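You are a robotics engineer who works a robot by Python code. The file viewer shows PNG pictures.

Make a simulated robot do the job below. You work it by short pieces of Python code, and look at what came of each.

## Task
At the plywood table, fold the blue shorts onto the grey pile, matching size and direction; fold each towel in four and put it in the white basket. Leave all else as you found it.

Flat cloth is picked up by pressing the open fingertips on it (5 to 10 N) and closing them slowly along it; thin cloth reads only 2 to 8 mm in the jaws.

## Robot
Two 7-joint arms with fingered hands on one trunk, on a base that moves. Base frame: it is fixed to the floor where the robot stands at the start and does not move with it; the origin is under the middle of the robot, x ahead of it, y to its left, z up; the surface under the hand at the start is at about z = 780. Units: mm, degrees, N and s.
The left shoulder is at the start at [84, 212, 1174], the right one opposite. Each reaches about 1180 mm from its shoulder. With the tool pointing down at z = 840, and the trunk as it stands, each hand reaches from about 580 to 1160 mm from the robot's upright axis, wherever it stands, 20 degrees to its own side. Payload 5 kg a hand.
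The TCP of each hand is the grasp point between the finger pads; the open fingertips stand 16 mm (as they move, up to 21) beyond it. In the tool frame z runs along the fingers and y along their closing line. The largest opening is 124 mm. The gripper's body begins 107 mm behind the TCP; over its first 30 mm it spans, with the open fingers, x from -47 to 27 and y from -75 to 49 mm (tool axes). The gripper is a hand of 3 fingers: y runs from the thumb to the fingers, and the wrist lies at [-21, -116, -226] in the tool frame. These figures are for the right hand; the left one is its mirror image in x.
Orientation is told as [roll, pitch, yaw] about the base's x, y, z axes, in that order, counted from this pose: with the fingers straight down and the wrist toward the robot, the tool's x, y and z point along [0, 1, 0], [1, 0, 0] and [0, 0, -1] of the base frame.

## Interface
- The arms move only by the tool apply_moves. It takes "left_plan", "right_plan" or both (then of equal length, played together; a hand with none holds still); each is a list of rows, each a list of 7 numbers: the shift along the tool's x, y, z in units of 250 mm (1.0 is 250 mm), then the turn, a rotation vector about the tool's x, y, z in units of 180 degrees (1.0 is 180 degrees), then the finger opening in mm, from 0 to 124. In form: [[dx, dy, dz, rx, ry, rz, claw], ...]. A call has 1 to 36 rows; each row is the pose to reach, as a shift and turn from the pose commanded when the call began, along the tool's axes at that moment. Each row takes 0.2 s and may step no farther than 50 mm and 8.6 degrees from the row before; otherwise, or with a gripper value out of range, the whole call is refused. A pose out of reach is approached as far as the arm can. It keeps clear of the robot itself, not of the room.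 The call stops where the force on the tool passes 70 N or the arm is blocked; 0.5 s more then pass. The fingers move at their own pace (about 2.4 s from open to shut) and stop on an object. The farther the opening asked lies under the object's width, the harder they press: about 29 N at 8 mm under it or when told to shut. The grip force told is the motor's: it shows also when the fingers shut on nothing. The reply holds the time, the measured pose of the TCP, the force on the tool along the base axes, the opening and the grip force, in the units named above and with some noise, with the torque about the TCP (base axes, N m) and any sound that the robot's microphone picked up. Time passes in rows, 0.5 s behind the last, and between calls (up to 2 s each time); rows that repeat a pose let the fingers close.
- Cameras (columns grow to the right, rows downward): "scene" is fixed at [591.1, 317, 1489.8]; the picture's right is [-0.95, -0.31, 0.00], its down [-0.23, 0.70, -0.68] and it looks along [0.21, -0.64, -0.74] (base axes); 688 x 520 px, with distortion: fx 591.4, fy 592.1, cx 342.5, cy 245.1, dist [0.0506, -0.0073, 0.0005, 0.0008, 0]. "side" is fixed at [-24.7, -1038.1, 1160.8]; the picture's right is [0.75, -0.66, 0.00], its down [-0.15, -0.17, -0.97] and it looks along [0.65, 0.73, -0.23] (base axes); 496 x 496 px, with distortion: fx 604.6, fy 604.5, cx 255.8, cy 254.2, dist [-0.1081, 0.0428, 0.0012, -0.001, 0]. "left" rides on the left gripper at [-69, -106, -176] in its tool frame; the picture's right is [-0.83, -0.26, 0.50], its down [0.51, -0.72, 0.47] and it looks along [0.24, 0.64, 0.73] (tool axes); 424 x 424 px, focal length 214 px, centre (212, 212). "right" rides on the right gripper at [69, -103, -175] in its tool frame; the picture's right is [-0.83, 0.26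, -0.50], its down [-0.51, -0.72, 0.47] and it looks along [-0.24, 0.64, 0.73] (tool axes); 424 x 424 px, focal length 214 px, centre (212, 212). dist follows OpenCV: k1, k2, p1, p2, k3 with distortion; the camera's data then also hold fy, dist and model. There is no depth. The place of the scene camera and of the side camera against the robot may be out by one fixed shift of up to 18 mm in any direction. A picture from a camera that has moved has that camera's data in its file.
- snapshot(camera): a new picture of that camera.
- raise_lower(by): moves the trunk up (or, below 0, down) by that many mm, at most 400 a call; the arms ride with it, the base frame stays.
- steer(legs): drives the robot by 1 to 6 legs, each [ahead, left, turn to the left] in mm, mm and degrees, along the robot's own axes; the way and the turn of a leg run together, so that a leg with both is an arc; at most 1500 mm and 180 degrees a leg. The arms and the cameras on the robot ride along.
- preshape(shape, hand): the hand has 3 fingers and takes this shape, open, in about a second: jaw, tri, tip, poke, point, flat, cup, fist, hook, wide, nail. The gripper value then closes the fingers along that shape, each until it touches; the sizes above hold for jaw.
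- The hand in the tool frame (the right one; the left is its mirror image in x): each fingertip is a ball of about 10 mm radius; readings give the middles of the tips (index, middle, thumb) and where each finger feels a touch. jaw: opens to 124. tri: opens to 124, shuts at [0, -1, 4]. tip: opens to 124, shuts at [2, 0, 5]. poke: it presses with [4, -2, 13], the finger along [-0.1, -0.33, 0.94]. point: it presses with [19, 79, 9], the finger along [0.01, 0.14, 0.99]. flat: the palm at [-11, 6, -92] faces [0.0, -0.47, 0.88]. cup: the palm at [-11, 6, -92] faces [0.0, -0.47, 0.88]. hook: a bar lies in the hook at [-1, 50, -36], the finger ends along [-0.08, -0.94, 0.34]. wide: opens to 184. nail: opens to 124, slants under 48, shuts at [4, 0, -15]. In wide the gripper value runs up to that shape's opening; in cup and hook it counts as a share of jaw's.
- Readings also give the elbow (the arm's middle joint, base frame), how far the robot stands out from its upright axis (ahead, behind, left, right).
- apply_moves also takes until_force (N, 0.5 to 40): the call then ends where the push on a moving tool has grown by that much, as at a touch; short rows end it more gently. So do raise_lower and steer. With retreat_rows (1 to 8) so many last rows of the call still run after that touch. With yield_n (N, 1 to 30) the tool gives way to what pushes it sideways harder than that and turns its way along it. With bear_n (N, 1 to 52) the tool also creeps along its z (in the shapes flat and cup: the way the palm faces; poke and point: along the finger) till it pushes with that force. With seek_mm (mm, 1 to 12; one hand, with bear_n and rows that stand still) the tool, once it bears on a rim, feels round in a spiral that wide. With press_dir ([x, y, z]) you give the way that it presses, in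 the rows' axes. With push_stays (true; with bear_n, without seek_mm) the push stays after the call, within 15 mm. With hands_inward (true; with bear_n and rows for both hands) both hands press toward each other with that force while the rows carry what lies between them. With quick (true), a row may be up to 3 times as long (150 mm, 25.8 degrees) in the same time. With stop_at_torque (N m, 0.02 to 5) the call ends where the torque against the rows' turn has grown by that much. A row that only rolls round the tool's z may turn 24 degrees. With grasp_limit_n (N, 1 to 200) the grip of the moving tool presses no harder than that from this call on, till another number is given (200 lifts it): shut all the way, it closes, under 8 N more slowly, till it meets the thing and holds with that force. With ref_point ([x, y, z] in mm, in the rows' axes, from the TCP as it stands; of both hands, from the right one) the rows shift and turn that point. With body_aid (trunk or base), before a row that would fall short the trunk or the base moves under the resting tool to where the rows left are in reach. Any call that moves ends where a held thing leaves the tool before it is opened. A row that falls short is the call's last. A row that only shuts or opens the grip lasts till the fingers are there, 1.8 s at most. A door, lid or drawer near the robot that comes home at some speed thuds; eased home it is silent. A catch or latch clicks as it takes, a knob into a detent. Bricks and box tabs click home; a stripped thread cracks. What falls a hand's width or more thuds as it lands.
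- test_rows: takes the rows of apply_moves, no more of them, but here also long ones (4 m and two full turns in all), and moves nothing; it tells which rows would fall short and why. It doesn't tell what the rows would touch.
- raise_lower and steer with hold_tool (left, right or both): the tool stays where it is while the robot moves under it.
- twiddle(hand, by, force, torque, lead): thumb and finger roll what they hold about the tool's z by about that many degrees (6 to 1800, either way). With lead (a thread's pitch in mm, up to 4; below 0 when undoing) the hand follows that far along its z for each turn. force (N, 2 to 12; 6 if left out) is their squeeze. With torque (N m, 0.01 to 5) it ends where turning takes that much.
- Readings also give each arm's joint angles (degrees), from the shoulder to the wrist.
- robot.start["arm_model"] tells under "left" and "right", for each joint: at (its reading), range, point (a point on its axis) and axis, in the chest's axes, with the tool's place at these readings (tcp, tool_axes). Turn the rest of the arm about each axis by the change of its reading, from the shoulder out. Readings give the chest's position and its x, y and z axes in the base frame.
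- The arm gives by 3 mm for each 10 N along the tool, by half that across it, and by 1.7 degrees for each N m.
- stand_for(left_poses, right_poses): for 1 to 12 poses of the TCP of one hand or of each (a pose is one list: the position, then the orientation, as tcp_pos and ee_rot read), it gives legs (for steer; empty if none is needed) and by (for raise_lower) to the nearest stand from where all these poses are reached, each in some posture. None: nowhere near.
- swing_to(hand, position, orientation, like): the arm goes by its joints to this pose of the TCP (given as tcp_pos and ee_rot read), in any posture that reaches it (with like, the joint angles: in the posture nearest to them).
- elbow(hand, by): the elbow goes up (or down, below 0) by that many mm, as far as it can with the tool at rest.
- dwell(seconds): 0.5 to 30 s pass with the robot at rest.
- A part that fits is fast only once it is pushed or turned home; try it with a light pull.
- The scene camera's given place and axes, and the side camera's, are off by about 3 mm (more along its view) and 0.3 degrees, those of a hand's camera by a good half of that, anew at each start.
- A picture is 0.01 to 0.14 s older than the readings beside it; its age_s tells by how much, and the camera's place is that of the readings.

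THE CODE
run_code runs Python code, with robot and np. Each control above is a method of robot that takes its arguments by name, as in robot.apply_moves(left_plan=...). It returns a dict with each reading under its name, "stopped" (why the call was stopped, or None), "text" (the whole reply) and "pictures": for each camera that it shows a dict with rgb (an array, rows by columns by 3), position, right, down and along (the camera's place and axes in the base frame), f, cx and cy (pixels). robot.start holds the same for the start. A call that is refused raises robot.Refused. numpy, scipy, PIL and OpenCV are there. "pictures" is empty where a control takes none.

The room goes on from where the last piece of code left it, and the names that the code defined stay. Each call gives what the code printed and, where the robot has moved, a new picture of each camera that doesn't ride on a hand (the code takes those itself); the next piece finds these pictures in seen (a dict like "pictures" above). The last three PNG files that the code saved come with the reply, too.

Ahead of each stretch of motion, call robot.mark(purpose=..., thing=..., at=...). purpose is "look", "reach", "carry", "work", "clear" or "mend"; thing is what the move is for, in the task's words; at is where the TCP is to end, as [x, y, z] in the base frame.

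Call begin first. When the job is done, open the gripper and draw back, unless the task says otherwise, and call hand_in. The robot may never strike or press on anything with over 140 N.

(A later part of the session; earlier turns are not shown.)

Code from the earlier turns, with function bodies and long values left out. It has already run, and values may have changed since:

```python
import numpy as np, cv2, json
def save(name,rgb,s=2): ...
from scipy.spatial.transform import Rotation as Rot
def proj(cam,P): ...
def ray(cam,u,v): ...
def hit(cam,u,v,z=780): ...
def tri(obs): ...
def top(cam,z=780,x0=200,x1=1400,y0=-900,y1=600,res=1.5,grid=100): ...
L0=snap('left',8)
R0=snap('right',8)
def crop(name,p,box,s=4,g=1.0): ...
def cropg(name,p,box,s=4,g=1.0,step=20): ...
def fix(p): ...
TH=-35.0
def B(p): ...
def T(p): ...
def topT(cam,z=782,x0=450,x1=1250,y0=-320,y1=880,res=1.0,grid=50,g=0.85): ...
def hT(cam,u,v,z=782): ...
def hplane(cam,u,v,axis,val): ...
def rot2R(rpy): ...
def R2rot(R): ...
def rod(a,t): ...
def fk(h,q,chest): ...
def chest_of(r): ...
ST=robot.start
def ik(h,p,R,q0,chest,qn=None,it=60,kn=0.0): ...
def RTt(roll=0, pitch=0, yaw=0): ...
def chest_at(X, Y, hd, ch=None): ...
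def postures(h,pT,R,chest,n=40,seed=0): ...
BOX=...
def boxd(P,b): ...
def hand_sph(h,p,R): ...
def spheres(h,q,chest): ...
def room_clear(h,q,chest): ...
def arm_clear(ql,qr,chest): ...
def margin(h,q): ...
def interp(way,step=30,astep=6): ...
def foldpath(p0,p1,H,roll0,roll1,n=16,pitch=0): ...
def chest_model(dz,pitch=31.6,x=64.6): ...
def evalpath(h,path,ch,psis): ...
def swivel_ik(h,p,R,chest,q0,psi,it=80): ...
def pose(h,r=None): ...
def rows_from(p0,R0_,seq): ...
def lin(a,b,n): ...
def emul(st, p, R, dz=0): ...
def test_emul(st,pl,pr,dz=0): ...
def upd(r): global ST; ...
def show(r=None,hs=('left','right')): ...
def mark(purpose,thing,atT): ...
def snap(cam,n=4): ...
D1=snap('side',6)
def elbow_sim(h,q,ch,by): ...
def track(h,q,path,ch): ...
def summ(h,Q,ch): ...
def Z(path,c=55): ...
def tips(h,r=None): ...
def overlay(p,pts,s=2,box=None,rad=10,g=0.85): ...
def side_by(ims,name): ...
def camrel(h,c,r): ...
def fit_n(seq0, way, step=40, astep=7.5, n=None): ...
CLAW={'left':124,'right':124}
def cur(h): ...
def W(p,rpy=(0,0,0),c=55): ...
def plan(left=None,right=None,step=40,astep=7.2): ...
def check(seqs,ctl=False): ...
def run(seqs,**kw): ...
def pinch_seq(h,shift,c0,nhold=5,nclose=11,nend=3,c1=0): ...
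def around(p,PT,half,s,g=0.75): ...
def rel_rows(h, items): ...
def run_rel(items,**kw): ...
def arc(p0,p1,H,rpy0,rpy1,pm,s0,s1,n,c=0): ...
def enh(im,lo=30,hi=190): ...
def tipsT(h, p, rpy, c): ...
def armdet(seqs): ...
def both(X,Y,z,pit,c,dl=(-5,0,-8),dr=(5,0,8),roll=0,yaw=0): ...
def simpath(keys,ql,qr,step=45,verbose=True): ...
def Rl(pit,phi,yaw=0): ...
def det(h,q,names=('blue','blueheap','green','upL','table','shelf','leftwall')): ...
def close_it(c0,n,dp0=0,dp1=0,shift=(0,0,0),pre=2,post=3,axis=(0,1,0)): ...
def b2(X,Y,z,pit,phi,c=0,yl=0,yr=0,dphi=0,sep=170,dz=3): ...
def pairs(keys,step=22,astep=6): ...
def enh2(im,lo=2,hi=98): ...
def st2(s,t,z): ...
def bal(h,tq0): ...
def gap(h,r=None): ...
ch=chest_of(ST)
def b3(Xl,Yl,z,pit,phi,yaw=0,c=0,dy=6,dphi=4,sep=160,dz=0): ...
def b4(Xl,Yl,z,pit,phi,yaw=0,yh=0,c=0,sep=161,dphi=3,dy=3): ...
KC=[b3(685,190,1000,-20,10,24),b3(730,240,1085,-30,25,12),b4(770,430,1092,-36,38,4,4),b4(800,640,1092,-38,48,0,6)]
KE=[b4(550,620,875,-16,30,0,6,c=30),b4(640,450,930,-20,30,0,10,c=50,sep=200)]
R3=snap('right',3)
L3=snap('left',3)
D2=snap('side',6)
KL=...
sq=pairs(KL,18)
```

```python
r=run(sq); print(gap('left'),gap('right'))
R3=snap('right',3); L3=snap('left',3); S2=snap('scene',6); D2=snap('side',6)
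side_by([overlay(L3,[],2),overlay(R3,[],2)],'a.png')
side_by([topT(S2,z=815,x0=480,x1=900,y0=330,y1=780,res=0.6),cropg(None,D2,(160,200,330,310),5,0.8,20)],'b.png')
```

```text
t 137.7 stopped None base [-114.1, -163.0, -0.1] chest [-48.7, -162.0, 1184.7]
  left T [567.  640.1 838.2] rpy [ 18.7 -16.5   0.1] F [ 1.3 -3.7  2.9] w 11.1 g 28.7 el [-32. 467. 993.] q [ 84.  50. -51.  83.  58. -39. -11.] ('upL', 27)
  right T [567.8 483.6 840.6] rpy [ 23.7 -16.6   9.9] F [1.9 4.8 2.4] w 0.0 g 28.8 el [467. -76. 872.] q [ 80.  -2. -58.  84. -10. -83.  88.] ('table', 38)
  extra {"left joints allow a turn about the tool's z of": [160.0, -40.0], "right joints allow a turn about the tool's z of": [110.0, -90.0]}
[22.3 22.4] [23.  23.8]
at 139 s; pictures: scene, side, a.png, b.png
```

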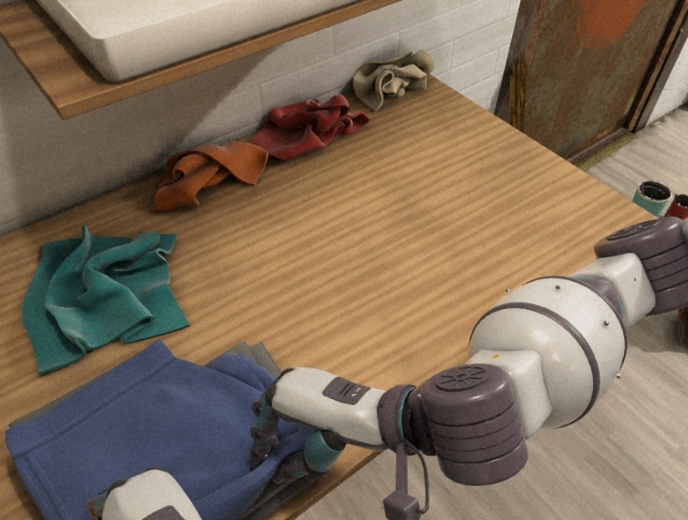

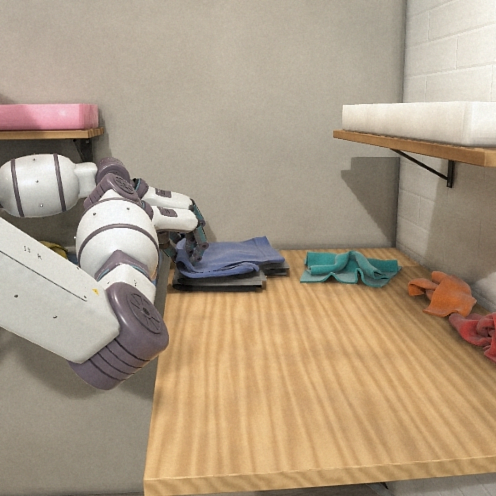

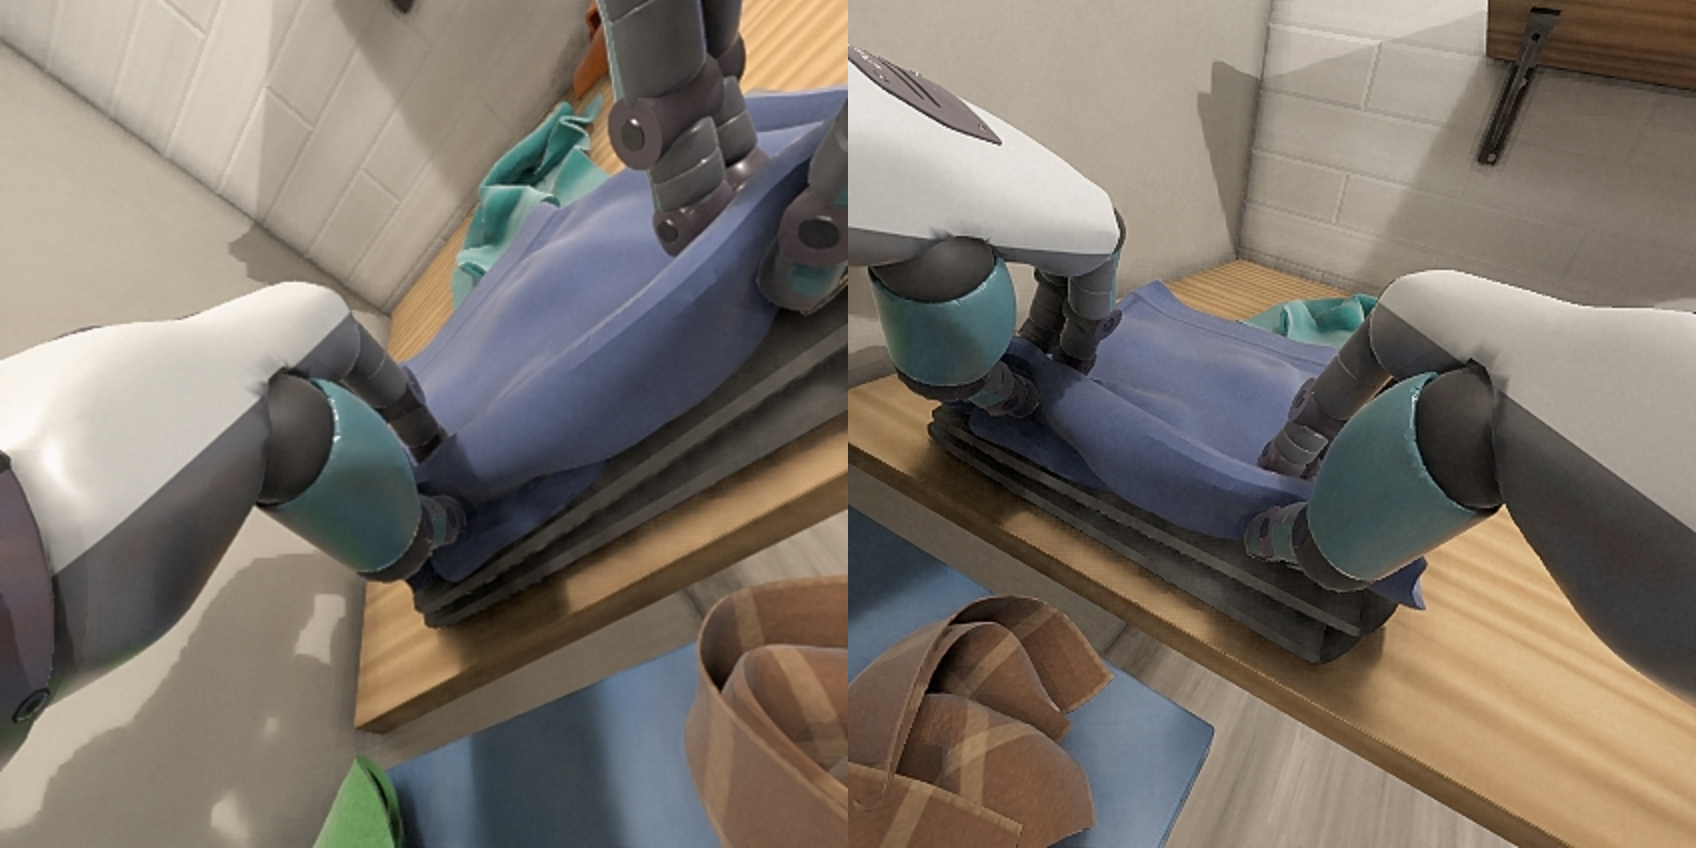

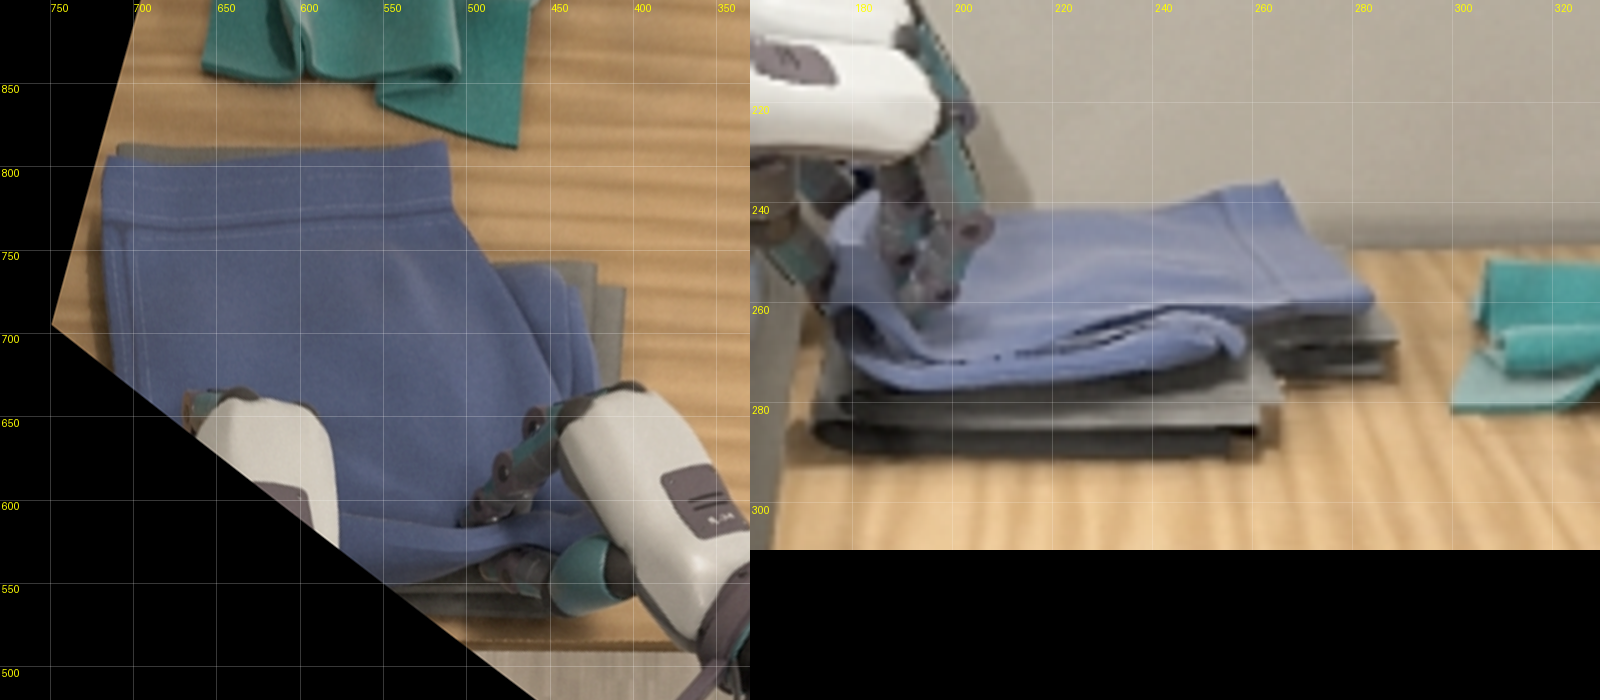

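```python
KE=[b4(565,638,841,-18,18,0,0,c=12,sep=153,dphi=5,dy=10),b4(560,638,845,-18,18,0,0,c=32,sep=154,dphi=5,dy=10),b4(535,638,850,-18,18,0,0,c=36,sep=155,dphi=5,dy=10),b4(520,632,872,-20,24,0,3,c=36,sep=160,dphi=5,dy=10),
    b4(545,590,900,-24,30,0,8,c=40,sep=175,dphi=0,dy=8),b4(640,450,935,-22,20,0,15,c=45,sep=215,dphi=-5,dy=8),b4(690,370,945,-16,8,0,20,c=45,sep=250,dphi=0,dy=5)]
sq=pairs(KE,26); check(sq); armdet(sq)
```

```text
left 22 err 0 margin 37 ('upL', 9) at 6 end q [ 86.  26. -45. 100.  23. -78.  30.] el [142. 390. 937.]
right 22 err 0 margin 19 ('table', 6) at 8 end q [ 79.  41. -45. 125.  21. -90.  65.] el [ 598. -399.  935.]
arms 18
[(18, 15, 15), (19, 15, 15), (19, 15, 15), (20, 15, 15), (28, 15, 15), (36, 15, 15), (40, 15, 15), (38, 10, 15), (35, 10, 15), (38, 10, 15), (41, 10, 15), (44, 10, 15), (47, 10, 15), (51, 10, 15), (54, 10, 15), (58, 10, 15), (60, 15, 15), (65, 15, 15), (69, 15, 15), (75, 15, 15), (81, 15, 15), (87, 15, 15)]
at 139 s; pictures: none, as the robot has not moved
```

```python
def Wl(p,pit,phi,yaw,c): return (B(p),Rl(pit,phi,yaw),c)
KE=KE[:3]+[(Wl([520,630,868],-24,26,4,36),Wl([522,455,880],-14,16,12,36)),(Wl([545,585,895],-28,32,8,40),Wl([560,380,935],-8,10,14,40)),(Wl([640,450,935],-22,20,15,45),Wl([660,220,975],-8,2,20,45)),(Wl([690,370,945],-16,8,20,45),Wl([700,110,965],-10,0,25,45))]
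sq=pairs(KE,28); check(sq)
mark('clear','blue shorts',[690,370,945])
r=run(sq)
R3=snap('right',3); L3=snap('left',3); S2=snap('scene',6); D2=snap('side',6)
side_by([overlay(L3,[],2),overlay(R3,[],2)],'a.png')
side_by([topT(S2,z=815,x0=480,x1=900,y0=330,y1=780,res=0.6),cropg(None,D2,(160,200,330,310),5,0.8,20)],'b.png')
```

```text
left 22 err 0 margin 37 ('upL', 20) at 3 end q [ 84.  25. -43. 100.  22. -78.  29.] el [145. 382. 928.]
right 22 err 0 margin 5 ('table', 40) at 0 end q [  78.   32.  -37.  121.   21. -104.   52.] el [ 589. -334.  910.]
arms 9
t 144.9 stopped None base [-114.1, -163.0, -0.1] chest [-47.9, -161.6, 1184.4]
  left T [690.4 371.  943.1] rpy [  7.8 -15.4  20. ] F [ 0.4  0.1 -0.4] w 43.3 g 0.1 el [147. 381. 927.] q [ 84.  25. -42.  99.  22. -79.  28.] ('blueheap', 82)
  right T [700.3 109.4 964.1] rpy [-0.1 -9.2 24.8] F [ 0.2  0.1 -0.1] w 44.4 g 0.0 el [ 627. -373.  984.] q [  88.   41.  -50.  121.   30. -100.   63.] ('table', 155)
  extra {"left joints allow a turn about the tool's z of": [200.0, -110.0], "right joints allow a turn about the tool's z of": [90.0, -240.0]}
at 145 s; pictures: scene, side, a.png, b.png
```

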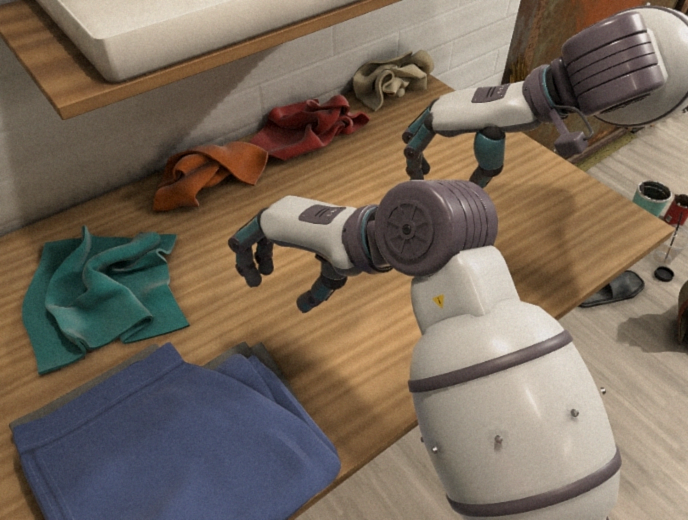

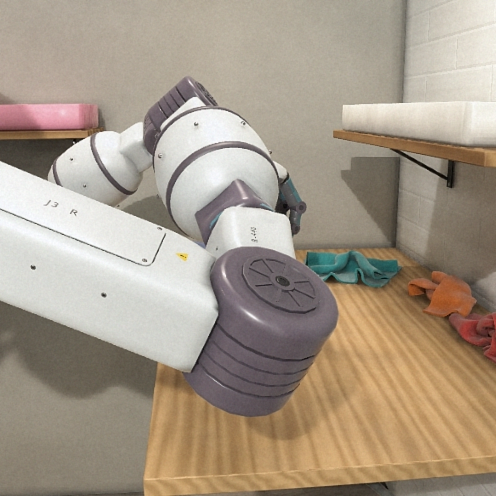

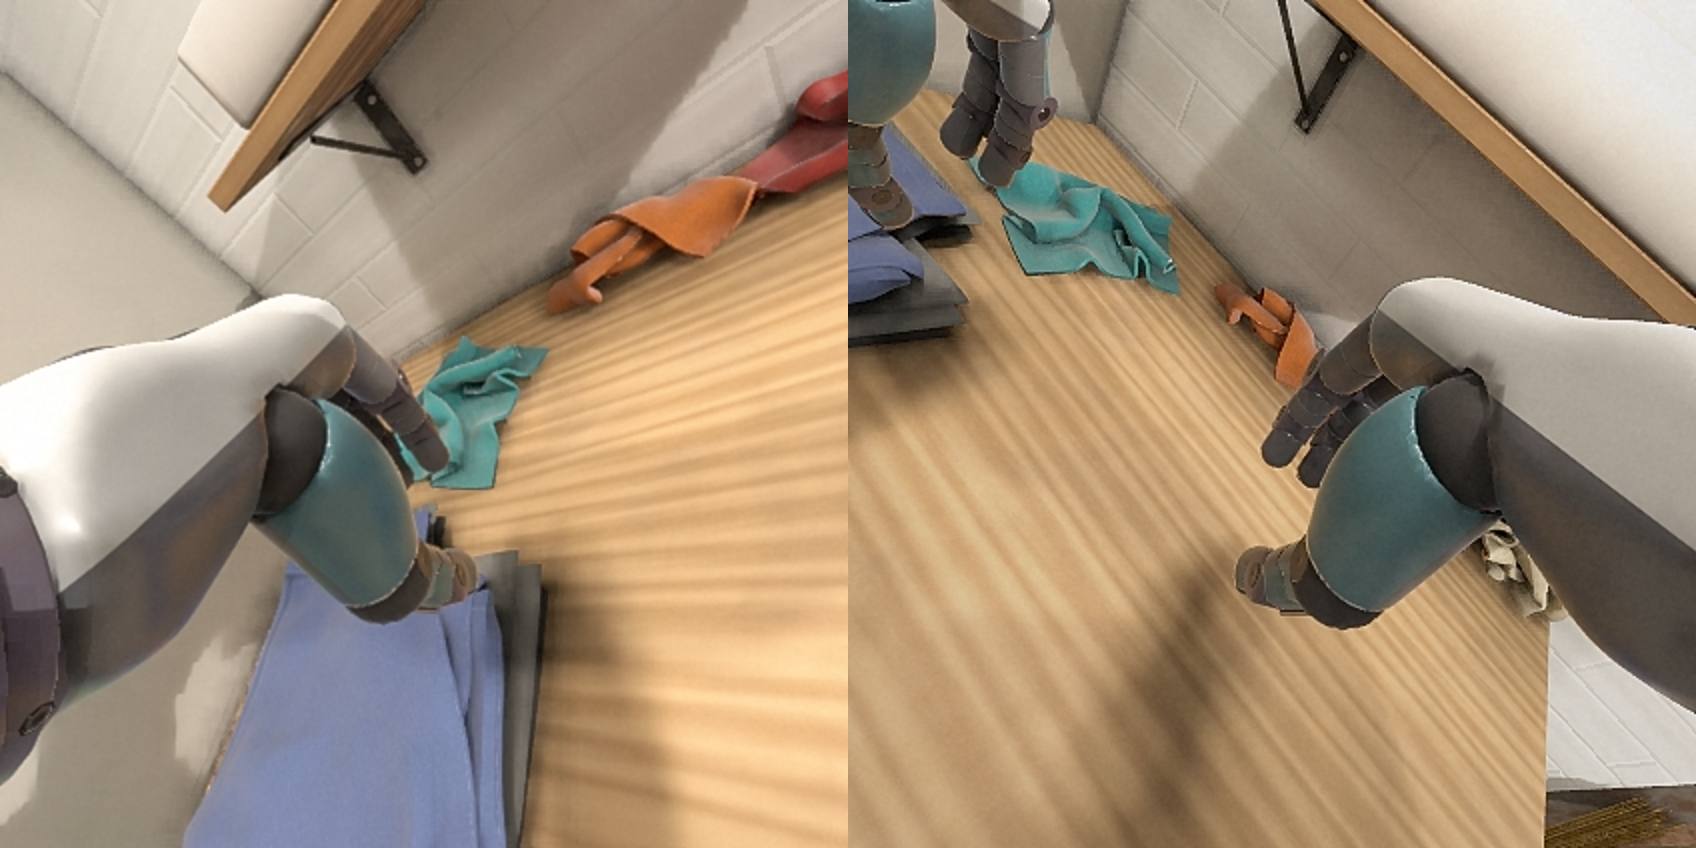

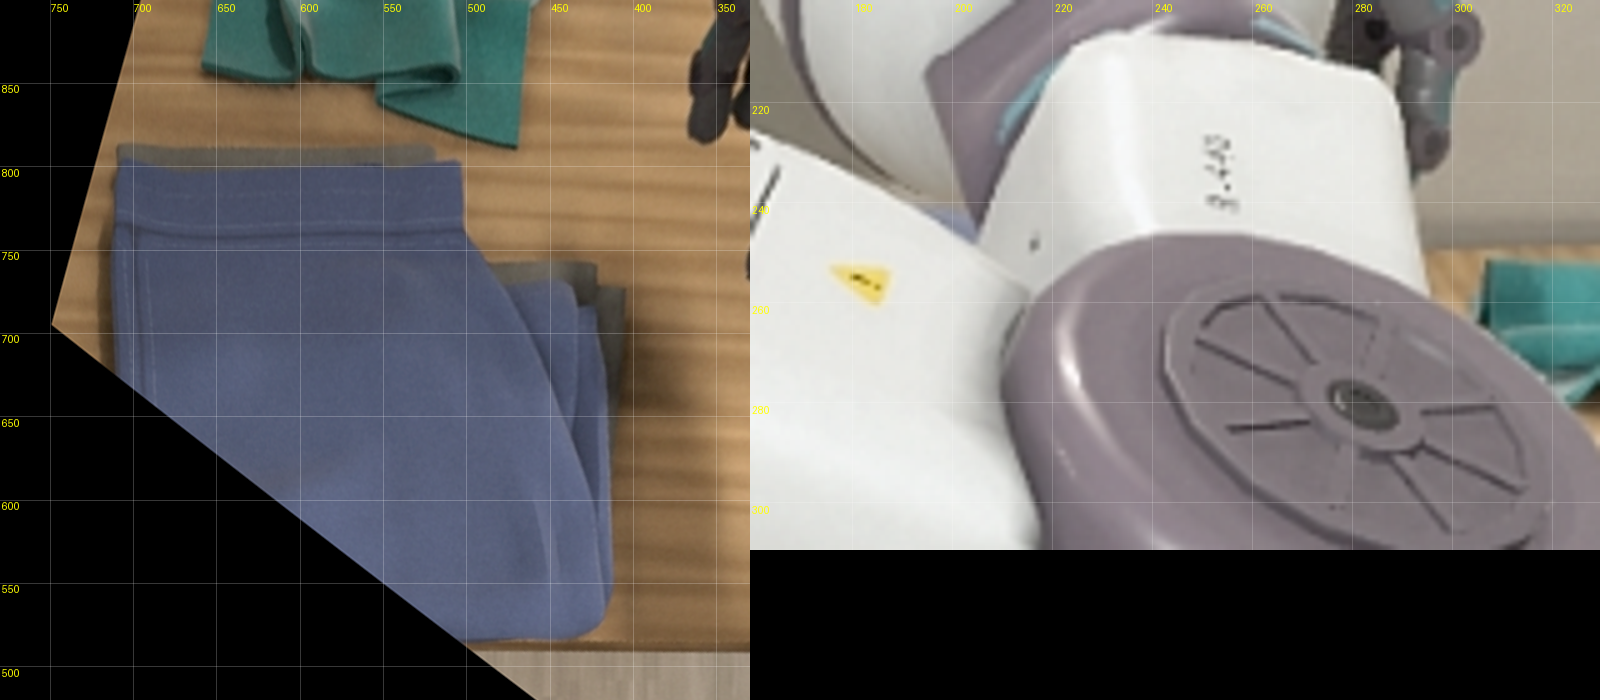

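```python
cA=[(S2,188.5,324.5),(L3,247.5,244),(R3,88.5,137.5),(D1,300,281.5)]
print('A',T(tri(cA)[0]),[hT(c,u,v,783) for c,u,v in cA])
print('B',hT(S2,39,374.5,783),hT(L0,238.3,163,783),hT(R0,74.5,22,783))
topT(S2,z=783,x0=780,x1=1160,y0=360,y1=720,res=0.45).save('a.png')
def ride(st):
    # hand poses after driving to stance st with the arms riding
    x,y,hd=ST['robot x, y, heading']; out={}
    Rn=Rot.from_euler('z',st[2]+TH-hd,degrees=True).as_matrix()
    for h in ('left','right'):
        p,R=pose(h); out[h]=(B([st[0],st[1],0])+Rn@(p-[x,y,0]),Rn@R,CLAW[h])
    c=chest_of(ST); return out,(B([st[0],st[1],0])+Rn@(c[0]-[x,y,0]),Rn@c[1])
for st in [(110,-90,25),(120,-130,30),(150,-150,30),(150,-100,20),(180,-150,25)]:
    o,ch=ride(st); print(st,T(o['left'][0]).round(),T(o['right'][0]).round(),room_clear('left',ST['left_joint angles'],ch),room_clear('right',ST['right_joint angles'],ch))
    simpath([(o['left'],o['right']),(W([860,600,870],(0,-8,5)),W([810,400,880],(0,-8,30))),(W([885,638,800],(0,0,0)),W([845,475,800],(0,0,35))),(W([800,560,950],(0,-20,10)),W([790,370,950],(0,-20,25))),(W([720,300,1100],(0,-30,10)),W([740,30,1100],(0,-30,15)))],ST['left_joint angles'],ST['right_joint angles'],verbose=False)
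```

```text
A [831.2 462.7 779.4] [array([836.4, 464.8, 783. ]), array([818.5, 453.2, 783. ]), array([828.1, 458.1, 783. ]), array([830.1, 460.5, 783. ])]
B [885.  662.5 783. ] [871.2 656.1 783. ] [884.7 673.2 783. ]
(110, -90, 25) [888. 353. 943.] [853.  93. 964.] ('blueheap', 33) ('shelf', 35)
 L 0 margin 12 ('upL', -8) at 13 end q [ 82.  37. -33. 132.  29. -86.  41.] el [273. 520. 944.]
 R 41 margin 1 ('shelf', 35) at 0 end q [  94.   46.  -48.  143.   21. -113.   69.] el [ 705. -401. 1029.]
 arms 46 keys [0, 5, 7, 11, 17]
(120, -130, 30) [857. 379. 943.] [844. 117. 964.] ('blueheap', 44) ('shelf', 41)
 L 0 margin 16 ('upL', -3) at 13 end q [ 83.  35. -34. 128.  32. -82.  37.] el [243. 487. 945.]
 R 36 margin 1 ('shelf', 40) at 0 end q [ 102.   49.  -58.  143.   24. -114.   78.] el [ 749. -405. 1081.]
 arms 39 keys [0, 5, 7, 11, 17]
(150, -150, 30) [887. 359. 943.] [874.  97. 964.] ('shelf', 44) ('shelf', 25)
 L 0 margin 13 ('upL', -2) at 13 end q [ 81.  40. -31. 131.  35. -81.  37.] el [235. 482. 949.]
 R 47 margin 1 ('shelf', 25) at 0 end q [ 120.   48.  -77.  143.   32. -114.   93.] el [ 793. -405. 1175.]
 arms 37 keys [0, 5, 7, 11, 17]
(150, -100, 20) [964. 273. 943.] [906.  18. 964.] ('shelf', 15) ('shelf', 6)
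 L 0 margin 5 ('upL', -20) at 15 end q [ 76.  48. -25. 139.  34. -86.  44.] el [275. 541. 960.]
 R 41 margin 1 ('shelf', 6) at 0 end q [ 107.   40.  -63.  143.   25. -114.   79.] el [ 753. -407. 1090.]
 arms 46 keys [0, 7, 9, 13, 19]
(180, -150, 25) [958. 293. 943.] [923.  33. 964.] ('shelf', 17) ('shelf', 0)
 L 0 margin 7 ('upL', -12) at 15 end q [ 75.  49. -24. 137.  39. -80.  41.] el [236. 503. 963.]
 R 49 margin 1 ('shelf', 0) at 0 end q [ 130.   40.  -86.  143.   37. -114.  102.] el [ 812. -397. 1234.]
 arms 44 keys [0, 7, 9, 13, 19]
at 145 s; pictures: a.png
```

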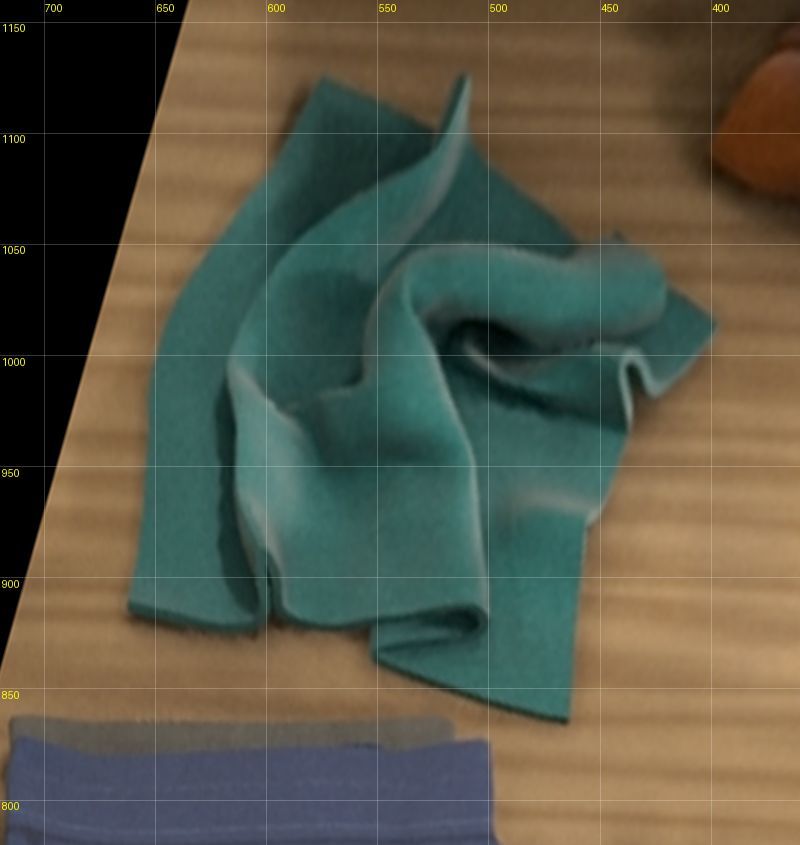

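```python
BOX['pile']=([512,400,780],[812,712,840])
def cyc(o):
    return [(o['left'],o['right']),(W([850,590,880],(0,-8,10)),W([800,380,880],(0,-8,30))),(W([890,640,800],(0,0,5)),W([845,472,800],(0,0,38))),(W([830,560,930],(0,-20,10)),W([810,330,930],(0,-20,25))),
     (W([770,330,1060],(0,-22,5)),W([770,-20,1060],(0,-22,10))),(W([740,170,1060],(0,-22,0)),W([740,-180,1060],(0,-22,0))),(W([875,170,915],(0,-25,0)),W([875,-180,915],(0,-25,0))),(W([750,170,810],(0,-50,0)),W([750,-180,810],(0,-50,0)))]
for st in [(60,-40,10),(60,-80,15),(40,-100,18),(70,-100,20)]:
    o,ch=ride(st); print(st,T(o['left'][0]).round(),T(o['right'][0]).round(),room_clear('left',ST['left_joint angles'],ch),room_clear('right',ST['right_joint angles'],ch))
    for by in (0,-120):
        ql=elbow_sim('left',ST['left_joint angles'],ch,by) if by else ST['left_joint angles']
        QL,QR=simpath(cyc(o),ql,ST['right_joint angles'],verbose=(st==(60,-80,15)))
```

```text
(60, -40, 10) [926. 186. 943.] [825. -55. 964.] ('shelf', 26) ('shelf', 56)
 L 0 margin 13 ('blue', -60) at 30 end q [ 42.  35. -39. 123. -34. -44.  65.] el [158. 457. 782.]
 R 0 margin 3 ('pile', 5) at 11 end q [ 49.  60. -56. 131. -43. -72.  94.] el [ 345. -610.  930.]
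 arms 63 keys [0, 9, 11, 14, 20, 23, 27, 30]
 L 0 margin 7 ('pile', 9) at 8 end q [ 26.   1.  -9. 123.   2. -31.  -1.] el [ 94. 186. 694.]
 R 0 margin 3 ('pile', 5) at 11 end q [ 49.  60. -56. 131. -43. -72.  94.] el [ 345. -610.  930.]
 arms 23 keys [0, 9, 11, 14, 20, 23, 27, 30]
(60, -80, 15) [903. 221. 943.] [823. -28. 964.] ('shelf', 35) ('shelf', 56)
 L 0 margin 16 ('blue', -28) at 28 end q [ 43.  32. -37. 120. -28. -37.  58.] el [126. 404. 771.]
 R 0 margin 1 ('pile', 5) at 10 end q [ 50.  61. -59. 132. -43. -79.  95.] el [ 396. -626.  935.]
 arms 56 keys [0, 8, 10, 13, 19, 22, 26, 29]
    [903. 221. 943.] [396. 416. 927.] ('shelf', 35) [ 591. -456.  984.] ('shelf', 56) [  88.   41.  -50.  121.   30. -100.   63.]
    [850. 590. 880.] [281. 531. 963.] ('upL', 50) [ 614. -135.  976.] ('pile', 73) [ 96.   2. -66.  82.  24. -79.  53.]
    [890. 640. 800.] [360. 494. 989.] ('pile', 16) [ 575.  -15. 1014.] ('pile', 5) [ 99. -13. -66.  46.  35. -63.  34.]
    [830. 560. 930.] [226. 549. 952.] ('upL', 36) [ 628. -193.  978.] ('shelf', 99) [ 96.  10. -67.  95.  14. -81.  62.]
    [ 770.  330. 1060.] [281. 529. 960.] ('upL', 21) [ 601. -467. 1022.] ('shelf', 90) [  94.   43.  -51.  133.   27. -102.   65.]
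    [ 740.  170. 1060.] [353. 471. 943.] ('blueheap', 43) [ 505. -609. 1057.] ('shelf', 123) [  86.   63.  -40.  143.   33. -100.   70.]
    [875. 170. 915.] [348. 426. 885.] ('blueheap', 21) [ 490. -597.  999.] ('shelf', 86) [ 75.  60. -48. 124.  14. -77.  70.]
    [750. 170. 810.] [126. 404. 771.] ('blue', -7) [ 396. -626.  935.] ('table', 20) [ 50.  61. -59. 132. -43. -79.  95.]
 L 0 margin 9 ('pile', 16) at 10 end q [ 29.   2. -10. 120.  10. -31.  -8.] el [ 96. 157. 694.]
 R 0 margin 1 ('pile', 5) at 10 end q [ 50.  61. -59. 132. -43. -79.  95.] el [ 396. -626.  935.]
 arms 19 keys [0, 8, 10, 13, 19, 22, 26, 29]
    [903. 221. 943.] [412. 181. 825.] ('shelf', 35) [ 591. -456.  984.] ('shelf', 56) [  88.   41.  -50.  121.   30. -100.   63.]
    [850. 590. 880.] [388. 361. 870.] ('pile', 33) [ 614. -135.  976.] ('pile', 73) [ 96.   2. -66.  82.  24. -79.  53.]
    [890. 640. 800.] [421. 396. 939.] ('pile', 16) [ 575.  -15. 1014.] ('pile', 5) [ 99. -13. -66.  46.  35. -63.  34.]
    [830. 560. 930.] [364. 336. 832.] ('pile', 37) [ 628. -193.  978.] ('shelf', 99) [ 96.  10. -67.  95.  14. -81.  62.]
    [ 770.  330. 1060.] [400. 253. 828.] ('table', 61) [ 601. -467. 1022.] ('shelf', 90) [  94.   43.  -51.  133.   27. -102.   65.]
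    [ 740.  170. 1060.] [396. 175. 810.] ('table', 60) [ 505. -609. 1057.] ('shelf', 123) [  86.   63.  -40.  143.   33. -100.   70.]
    [875. 170. 915.] [348. 163. 773.] ('table', 49) [ 490. -597.  999.] ('shelf', 86) [ 75.  60. -48. 124.  14. -77.  70.]
    [750. 170. 810.] [ 96. 157. 694.] ('table', 20) [ 396. -626.  935.] ('table', 20) [ 50.  61. -59. 132. -43. -79.  95.]
(40, -100, 18) [866. 245. 943.] [800.  -8. 964.] ('shelf', 51) ('shelf', 76)
 L 0 margin 21 ('blue', -3) at 27 end q [ 46.  29. -37. 116. -23. -34.  52.] el [111. 372. 765.]
 R 0 margin 3 ('pile', 5) at 9 end q [ 51.  62. -59. 131. -42. -81.  96.] el [ 410. -628.  941.]
 arms 45 keys [0, 7, 9, 12, 18, 21, 25, 28]
 L 0 margin 13 ('pile', 16) at 9 end q [ 33.   1. -11. 116.  14. -31. -12.] el [ 97. 142. 696.]
 R 0 margin 3 ('pile', 5) at 9 end q [ 51.  62. -59. 131. -42. -81.  96.] el [ 410. -628.  941.]
 arms 23 keys [0, 7, 9, 12, 18, 21, 25, 28]
(70, -100, 20) [884. 273. 943.] [826.  18. 964.] ('shelf', 45) ('shelf', 54)
 L 0 margin 18 ('blue', -8) at 27 end q [ 44.  30. -38. 119. -23. -34.  52.] el [113. 375. 764.]
 R 41 margin 1 ('pile', 5) at 9 end q [ 48.  64. -59. 135. -44. -85.  98.] el [ 442. -632.  952.]
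 arms 49 keys [0, 7, 9, 12, 18, 21, 25, 28]
 L 0 margin 11 ('pile', 16) at 9 end q [ 30.   1. -13. 119.  15. -31. -12.] el [ 97. 142. 695.]
 R 41 margin 1 ('pile', 5) at 9 end q [ 48.  64. -59. 135. -44. -85.  98.] el [ 442. -632.  952.]
 arms 19 keys [0, 7, 9, 12, 18, 21, 25, 28]
at 145 s; pictures: none, as the robot has not moved
```

```python
for dz in (100,170):
  for st in [(70,-60,12),(60,-90,18),(100,-60,12)]:
    o,ch=ride(st); ch0=ch; ch=(ch[0]+[0,0,dz],ch[1]); print('==',dz,st,T(o['left'][0]).round(),T(o['right'][0]).round())
    qr=ik('right',o['right'][0],o['right'][1],ST['right_joint angles'],ch)[0]; ql0=ik('left',o['left'][0],o['left'][1],ST['left_joint angles'],ch)[0]
    for by in (0,-70):
        ql=elbow_sim('left',ql0,ch,by) if by else ql0
        QL,QR=simpath(cyc(o),ql,qr,verbose=(st==(70,-60,12) and by==-70 and dz==100))
```

```text
== 100 (70, -60, 12) [928. 196. 943.] [835. -48. 964.]
 L 0 margin 13 ('upL', -44) at 17 end q [ 32.  27. -32. 113. -45. -28.  68.] el [ 99. 372. 841.]
 R 6 margin 1 ('pile', 5) at 11 end q [ 47.  56. -63. 122. -53. -74. 103.] el [ 365. -602.  997.]
 arms 63 keys [0, 9, 11, 14, 20, 23, 27, 30]
 L 0 margin 13 ('pile', 16) at 11 end q [ 25.  13. -18. 113. -22. -18.  32.] el [ 69. 260. 805.]
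 R 6 margin 1 ('pile', 5) at 11 end q [ 47.  56. -63. 122. -53. -74. 103.] el [ 365. -602.  997.]
 arms 48 keys [0, 9, 11, 14, 20, 23, 27, 30]
    [928. 196. 943.] [387. 313. 914.] ('shelf', 25) [ 549. -477. 1044.] ('shelf', 47) [ 81.  42. -54. 119.  22. -92.  66.]
    [850. 590. 880.] [295. 472. 956.] ('blueheap', 56) [ 591. -140. 1025.] ('pile', 73) [ 89.   1. -69.  80.  18. -73.  54.]
    [890. 640. 800.] [ 372.  463. 1007.] ('pile', 16) [ 556.   -3. 1074.] ('pile', 5) [ 94. -16. -70.  41.  32. -54.  34.]
    [830. 560. 930.] [242. 472. 930.] ('blueheap', 31) [ 602. -201. 1023.] ('shelf', 99) [ 89.   9. -71.  94.   7. -75.  64.]
    [ 770.  330. 1060.] [279. 430. 912.] ('blueheap', 36) [ 559. -490. 1075.] ('shelf', 90) [ 85.  44. -57. 134.  17. -94.  67.]
    [ 740.  170. 1060.] [316. 363. 890.] ('blue', 78) [ 457. -625. 1133.] ('shelf', 121) [ 77.  65. -49. 143.  21. -90.  75.]
    [875. 170. 915.] [305. 329. 869.] ('shelf', 80) [ 463. -590. 1070.] ('shelf', 86) [ 70.  58. -56. 120.   4. -70.  76.]
    [750. 170. 810.] [ 69. 260. 805.] ('table', 20) [ 365. -602.  997.] ('table', 20) [ 47.  56. -63. 122. -53. -74. 103.]
== 100 (60, -90, 18) [886. 255. 943.] [820.   2. 964.]
 L 0 margin 18 ('upL', -28) at 14 end q [ 36.  23. -33. 109. -37. -22.  58.] el [ 81. 323. 831.]
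 R 18 margin 1 ('pile', 5) at 9 end q [ 46.  59. -64. 122. -52. -80. 105.] el [ 408. -609. 1010.]
 arms 52 keys [0, 7, 9, 12, 18, 21, 25, 28]
 L 0 margin 18 ('pile', 16) at 9 end q [ 31.  13. -22. 109. -13. -17.  24.] el [ 67. 238. 805.]
 R 18 margin 1 ('pile', 5) at 9 end q [ 46.  59. -64. 122. -52. -80. 105.] el [ 408. -609. 1010.]
 arms 41 keys [0, 7, 9, 12, 18, 21, 25, 28]
== 100 (100, -60, 12) [958. 196. 943.] [865. -48. 964.]
 L 0 margin 8 ('upL', -51) at 18 end q [ 29.  29. -32. 116. -48. -29.  70.] el [103. 381. 847.]
 R 63 margin 1 ('pile', 5) at 11 end q [ 45.  57. -65. 124. -55. -76. 103.] el [ 386. -607.  999.]
 arms 63 keys [0, 9, 11, 14, 20, 23, 27, 30]
 L 0 margin 8 ('pile', 16) at 11 end q [ 22.  14. -17. 116. -24. -18.  33.] el [ 69. 262. 809.]
 R 63 margin 1 ('pile', 5) at 11 end q [ 45.  57. -65. 124. -55. -76. 103.] el [ 386. -607.  999.]
 arms 50 keys [0, 9, 11, 14, 20, 23, 27, 30]
== 170 (70, -60, 12) [928. 196. 943.] [835. -48. 964.]
 L 0 margin 14 ('upL', -70) at 16 end q [ 27.  19. -25. 104. -57. -16.  72.] el [ 74. 300. 884.]
 R 0 margin 3 ('pile', 5) at 11 end q [ 46.  53. -66. 113. -59. -72. 110.] el [ 361. -582. 1042.]
 arms 63 keys [0, 9, 11, 14, 20, 23, 27, 30]
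 L 0 margin 14 ('upL', 14) at 11 end q [ 23.   8. -15. 104. -23.  -8.  29.] el [ 61. 218. 869.]
 R 0 margin 3 ('pile', 5) at 11 end q [ 46.  53. -66. 113. -59. -72. 110.] el [ 361. -582. 1042.]
 arms 51 keys [0, 9, 11, 14, 20, 23, 27, 30]
== 170 (60, -90, 18) [886. 255. 943.] [820.   2. 964.]
 L 2568 margin 1 ('leftwall', -76) at 14 end q [ 162.  146.   92.    3.   79.  -61. -171.] el [-304.  265. 1075.]
 R 0 margin 2 ('pile', 5) at 9 end q [ 46.  55. -67. 113. -56. -78. 111.] el [ 403. -590. 1054.]
 arms 47 keys [0, 7, 9, 12, 18, 21, 25, 28]
 L 2544 margin 1 ('leftwall', -68) at 13 end q [ -65.  146.   90.    3.  163. -114. -171.] el [ 392.  493. 1296.]
 R 0 margin 2 ('pile', 5) at 9 end q [ 46.  55. -67. 113. -56. -78. 111.] el [ 403. -590. 1054.]
 arms 54 keys [0, 7, 9, 12, 18, 21, 25, 28]
== 170 (100, -60, 12) [958. 196. 943.] [865. -48. 964.]
 L 0 margin 10 ('upL', -75) at 15 end q [ 24.  20. -24. 108. -60. -17.  74.] el [ 75. 305. 889.]
 R 30 margin 1 ('pile', 5) at 11 end q [ 44.  54. -67. 115. -60. -75. 110.] el [ 380. -589. 1043.]
 arms 63 keys [0, 9, 11, 14, 20, 23, 27, 30]
 L 0 margin 10 ('pile', 16) at 11 end q [ 20.   9. -14. 108. -24.  -8.  30.] el [ 61. 217. 873.]
 R 30 margin 1 ('pile', 5) at 11 end q [ 44.  54. -67. 115. -60. -75. 110.] el [ 380. -589. 1043.]
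 arms 52 keys [0, 9, 11, 14, 20, 23, 27, 30]
at 145 s; pictures: none, as the robot has not moved
```

```python
def drive(st,**kw):
    x,y,hd=ST['robot x, y, heading']; d=B([st[0],st[1],0])-[x,y,0]
    dth=st[2]+TH-hd
    # a leg is an arc: give the chord in the axes at half the turn
    loc=Rot.from_euler('z',hd+dth/2,degrees=True).inv().apply(d)
    r=upd(robot.steer(legs=[[float(loc[0]),float(loc[1]),float(dth)]],**kw)); show()
    x,y,hd=ST['robot x, y, heading']; print('stance T',T([x,y,0]),hd-TH); return r
S2T=(140,-85,32)
o,ch=ride(S2T); print(room_clear('left',ST['left_joint angles'],ch),room_clear('right',ST['right_joint angles'],ch))
simpath([(o['left'],o['right']),(W([870,600,880],(0,-8,10)),W([820,380,890],(0,-8,35))),(W([890,640,800],(0,0,5)),W([845,472,800],(0,0,38))),(W([850,580,930],(0,-15,10)),W([820,400,930],(0,-15,30)))],ST['left_joint angles'],ST['right_joint angles'])
mark('reach','teal towel',[890,640,800])
r=drive(S2T)
R3=snap('right',4); L3=snap('left',4)
kw=dict(z=783,x0=780,x1=1160,y0=360,y1=720,res=0.55)
side_by([topT(L3,**kw),topT(R3,**kw)],'a.png'); side_by([overlay(L3,[],2),overlay(R3,[],2)],'b.png')
```

```text
('blueheap', 24) ('shelf', 34)
 L 0 margin 36 ('pile', 16) at 5 end q [ 86.  32. -37.  85.  47. -63.   8.] el [270. 528. 952.]
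 R 0 margin 15 ('pile', 5) at 5 end q [ 93.  20. -61. 103.  17. -91.  63.] el [ 744. -116.  969.]
 arms 55 keys [0, 3, 5, 8]
    [858. 449. 943.] [316. 488. 927.] ('blueheap', 24) [ 757. -290.  984.] ('shelf', 33) [  88.   41.  -50.  121.   30. -100.   63.]
    [870. 600. 880.] [306. 514. 959.] ('blueheap', 56) [ 743. -140.  956.] ('pile', 88) [ 91.  23. -60. 102.  25. -87.  57.]
    [890. 640. 800.] [362. 491. 982.] ('pile', 16) [714. -50. 954.] ('pile', 5) [ 92.  12. -62.  77.  29. -77.  49.]
    [850. 580. 930.] [270. 528. 952.] ('blueheap', 49) [ 744. -116.  969.] ('shelf', 86) [ 93.  20. -61. 103.  17. -91.  63.]
t 147.0 stopped None base [65.0, -146.9, -2.6] chest [131.9, -151.6, 1184.5]
  left T [858.3 450.2 944.5] rpy [  7.8 -15.4  17.2] F [ 0.3 -0.1 -0.3] w 43.3 g 0.0 el [317. 488. 927.] q [ 85.  25. -42.  99.  23. -79.  28.] ('blueheap', 25)
  right T [854.6 187.7 964.5] rpy [ 0.  -9.2 22. ] F [0.  0.1 0.3] w 44.4 g 0.0 el [ 758. -290.  984.] q [ 88.  41. -50. 120.  30. -99.  63.] ('shelf', 33)
stance T [137.5 -83.1   0. ] 32.4
at 147 s; pictures: scene, side, a.png, b.png
```

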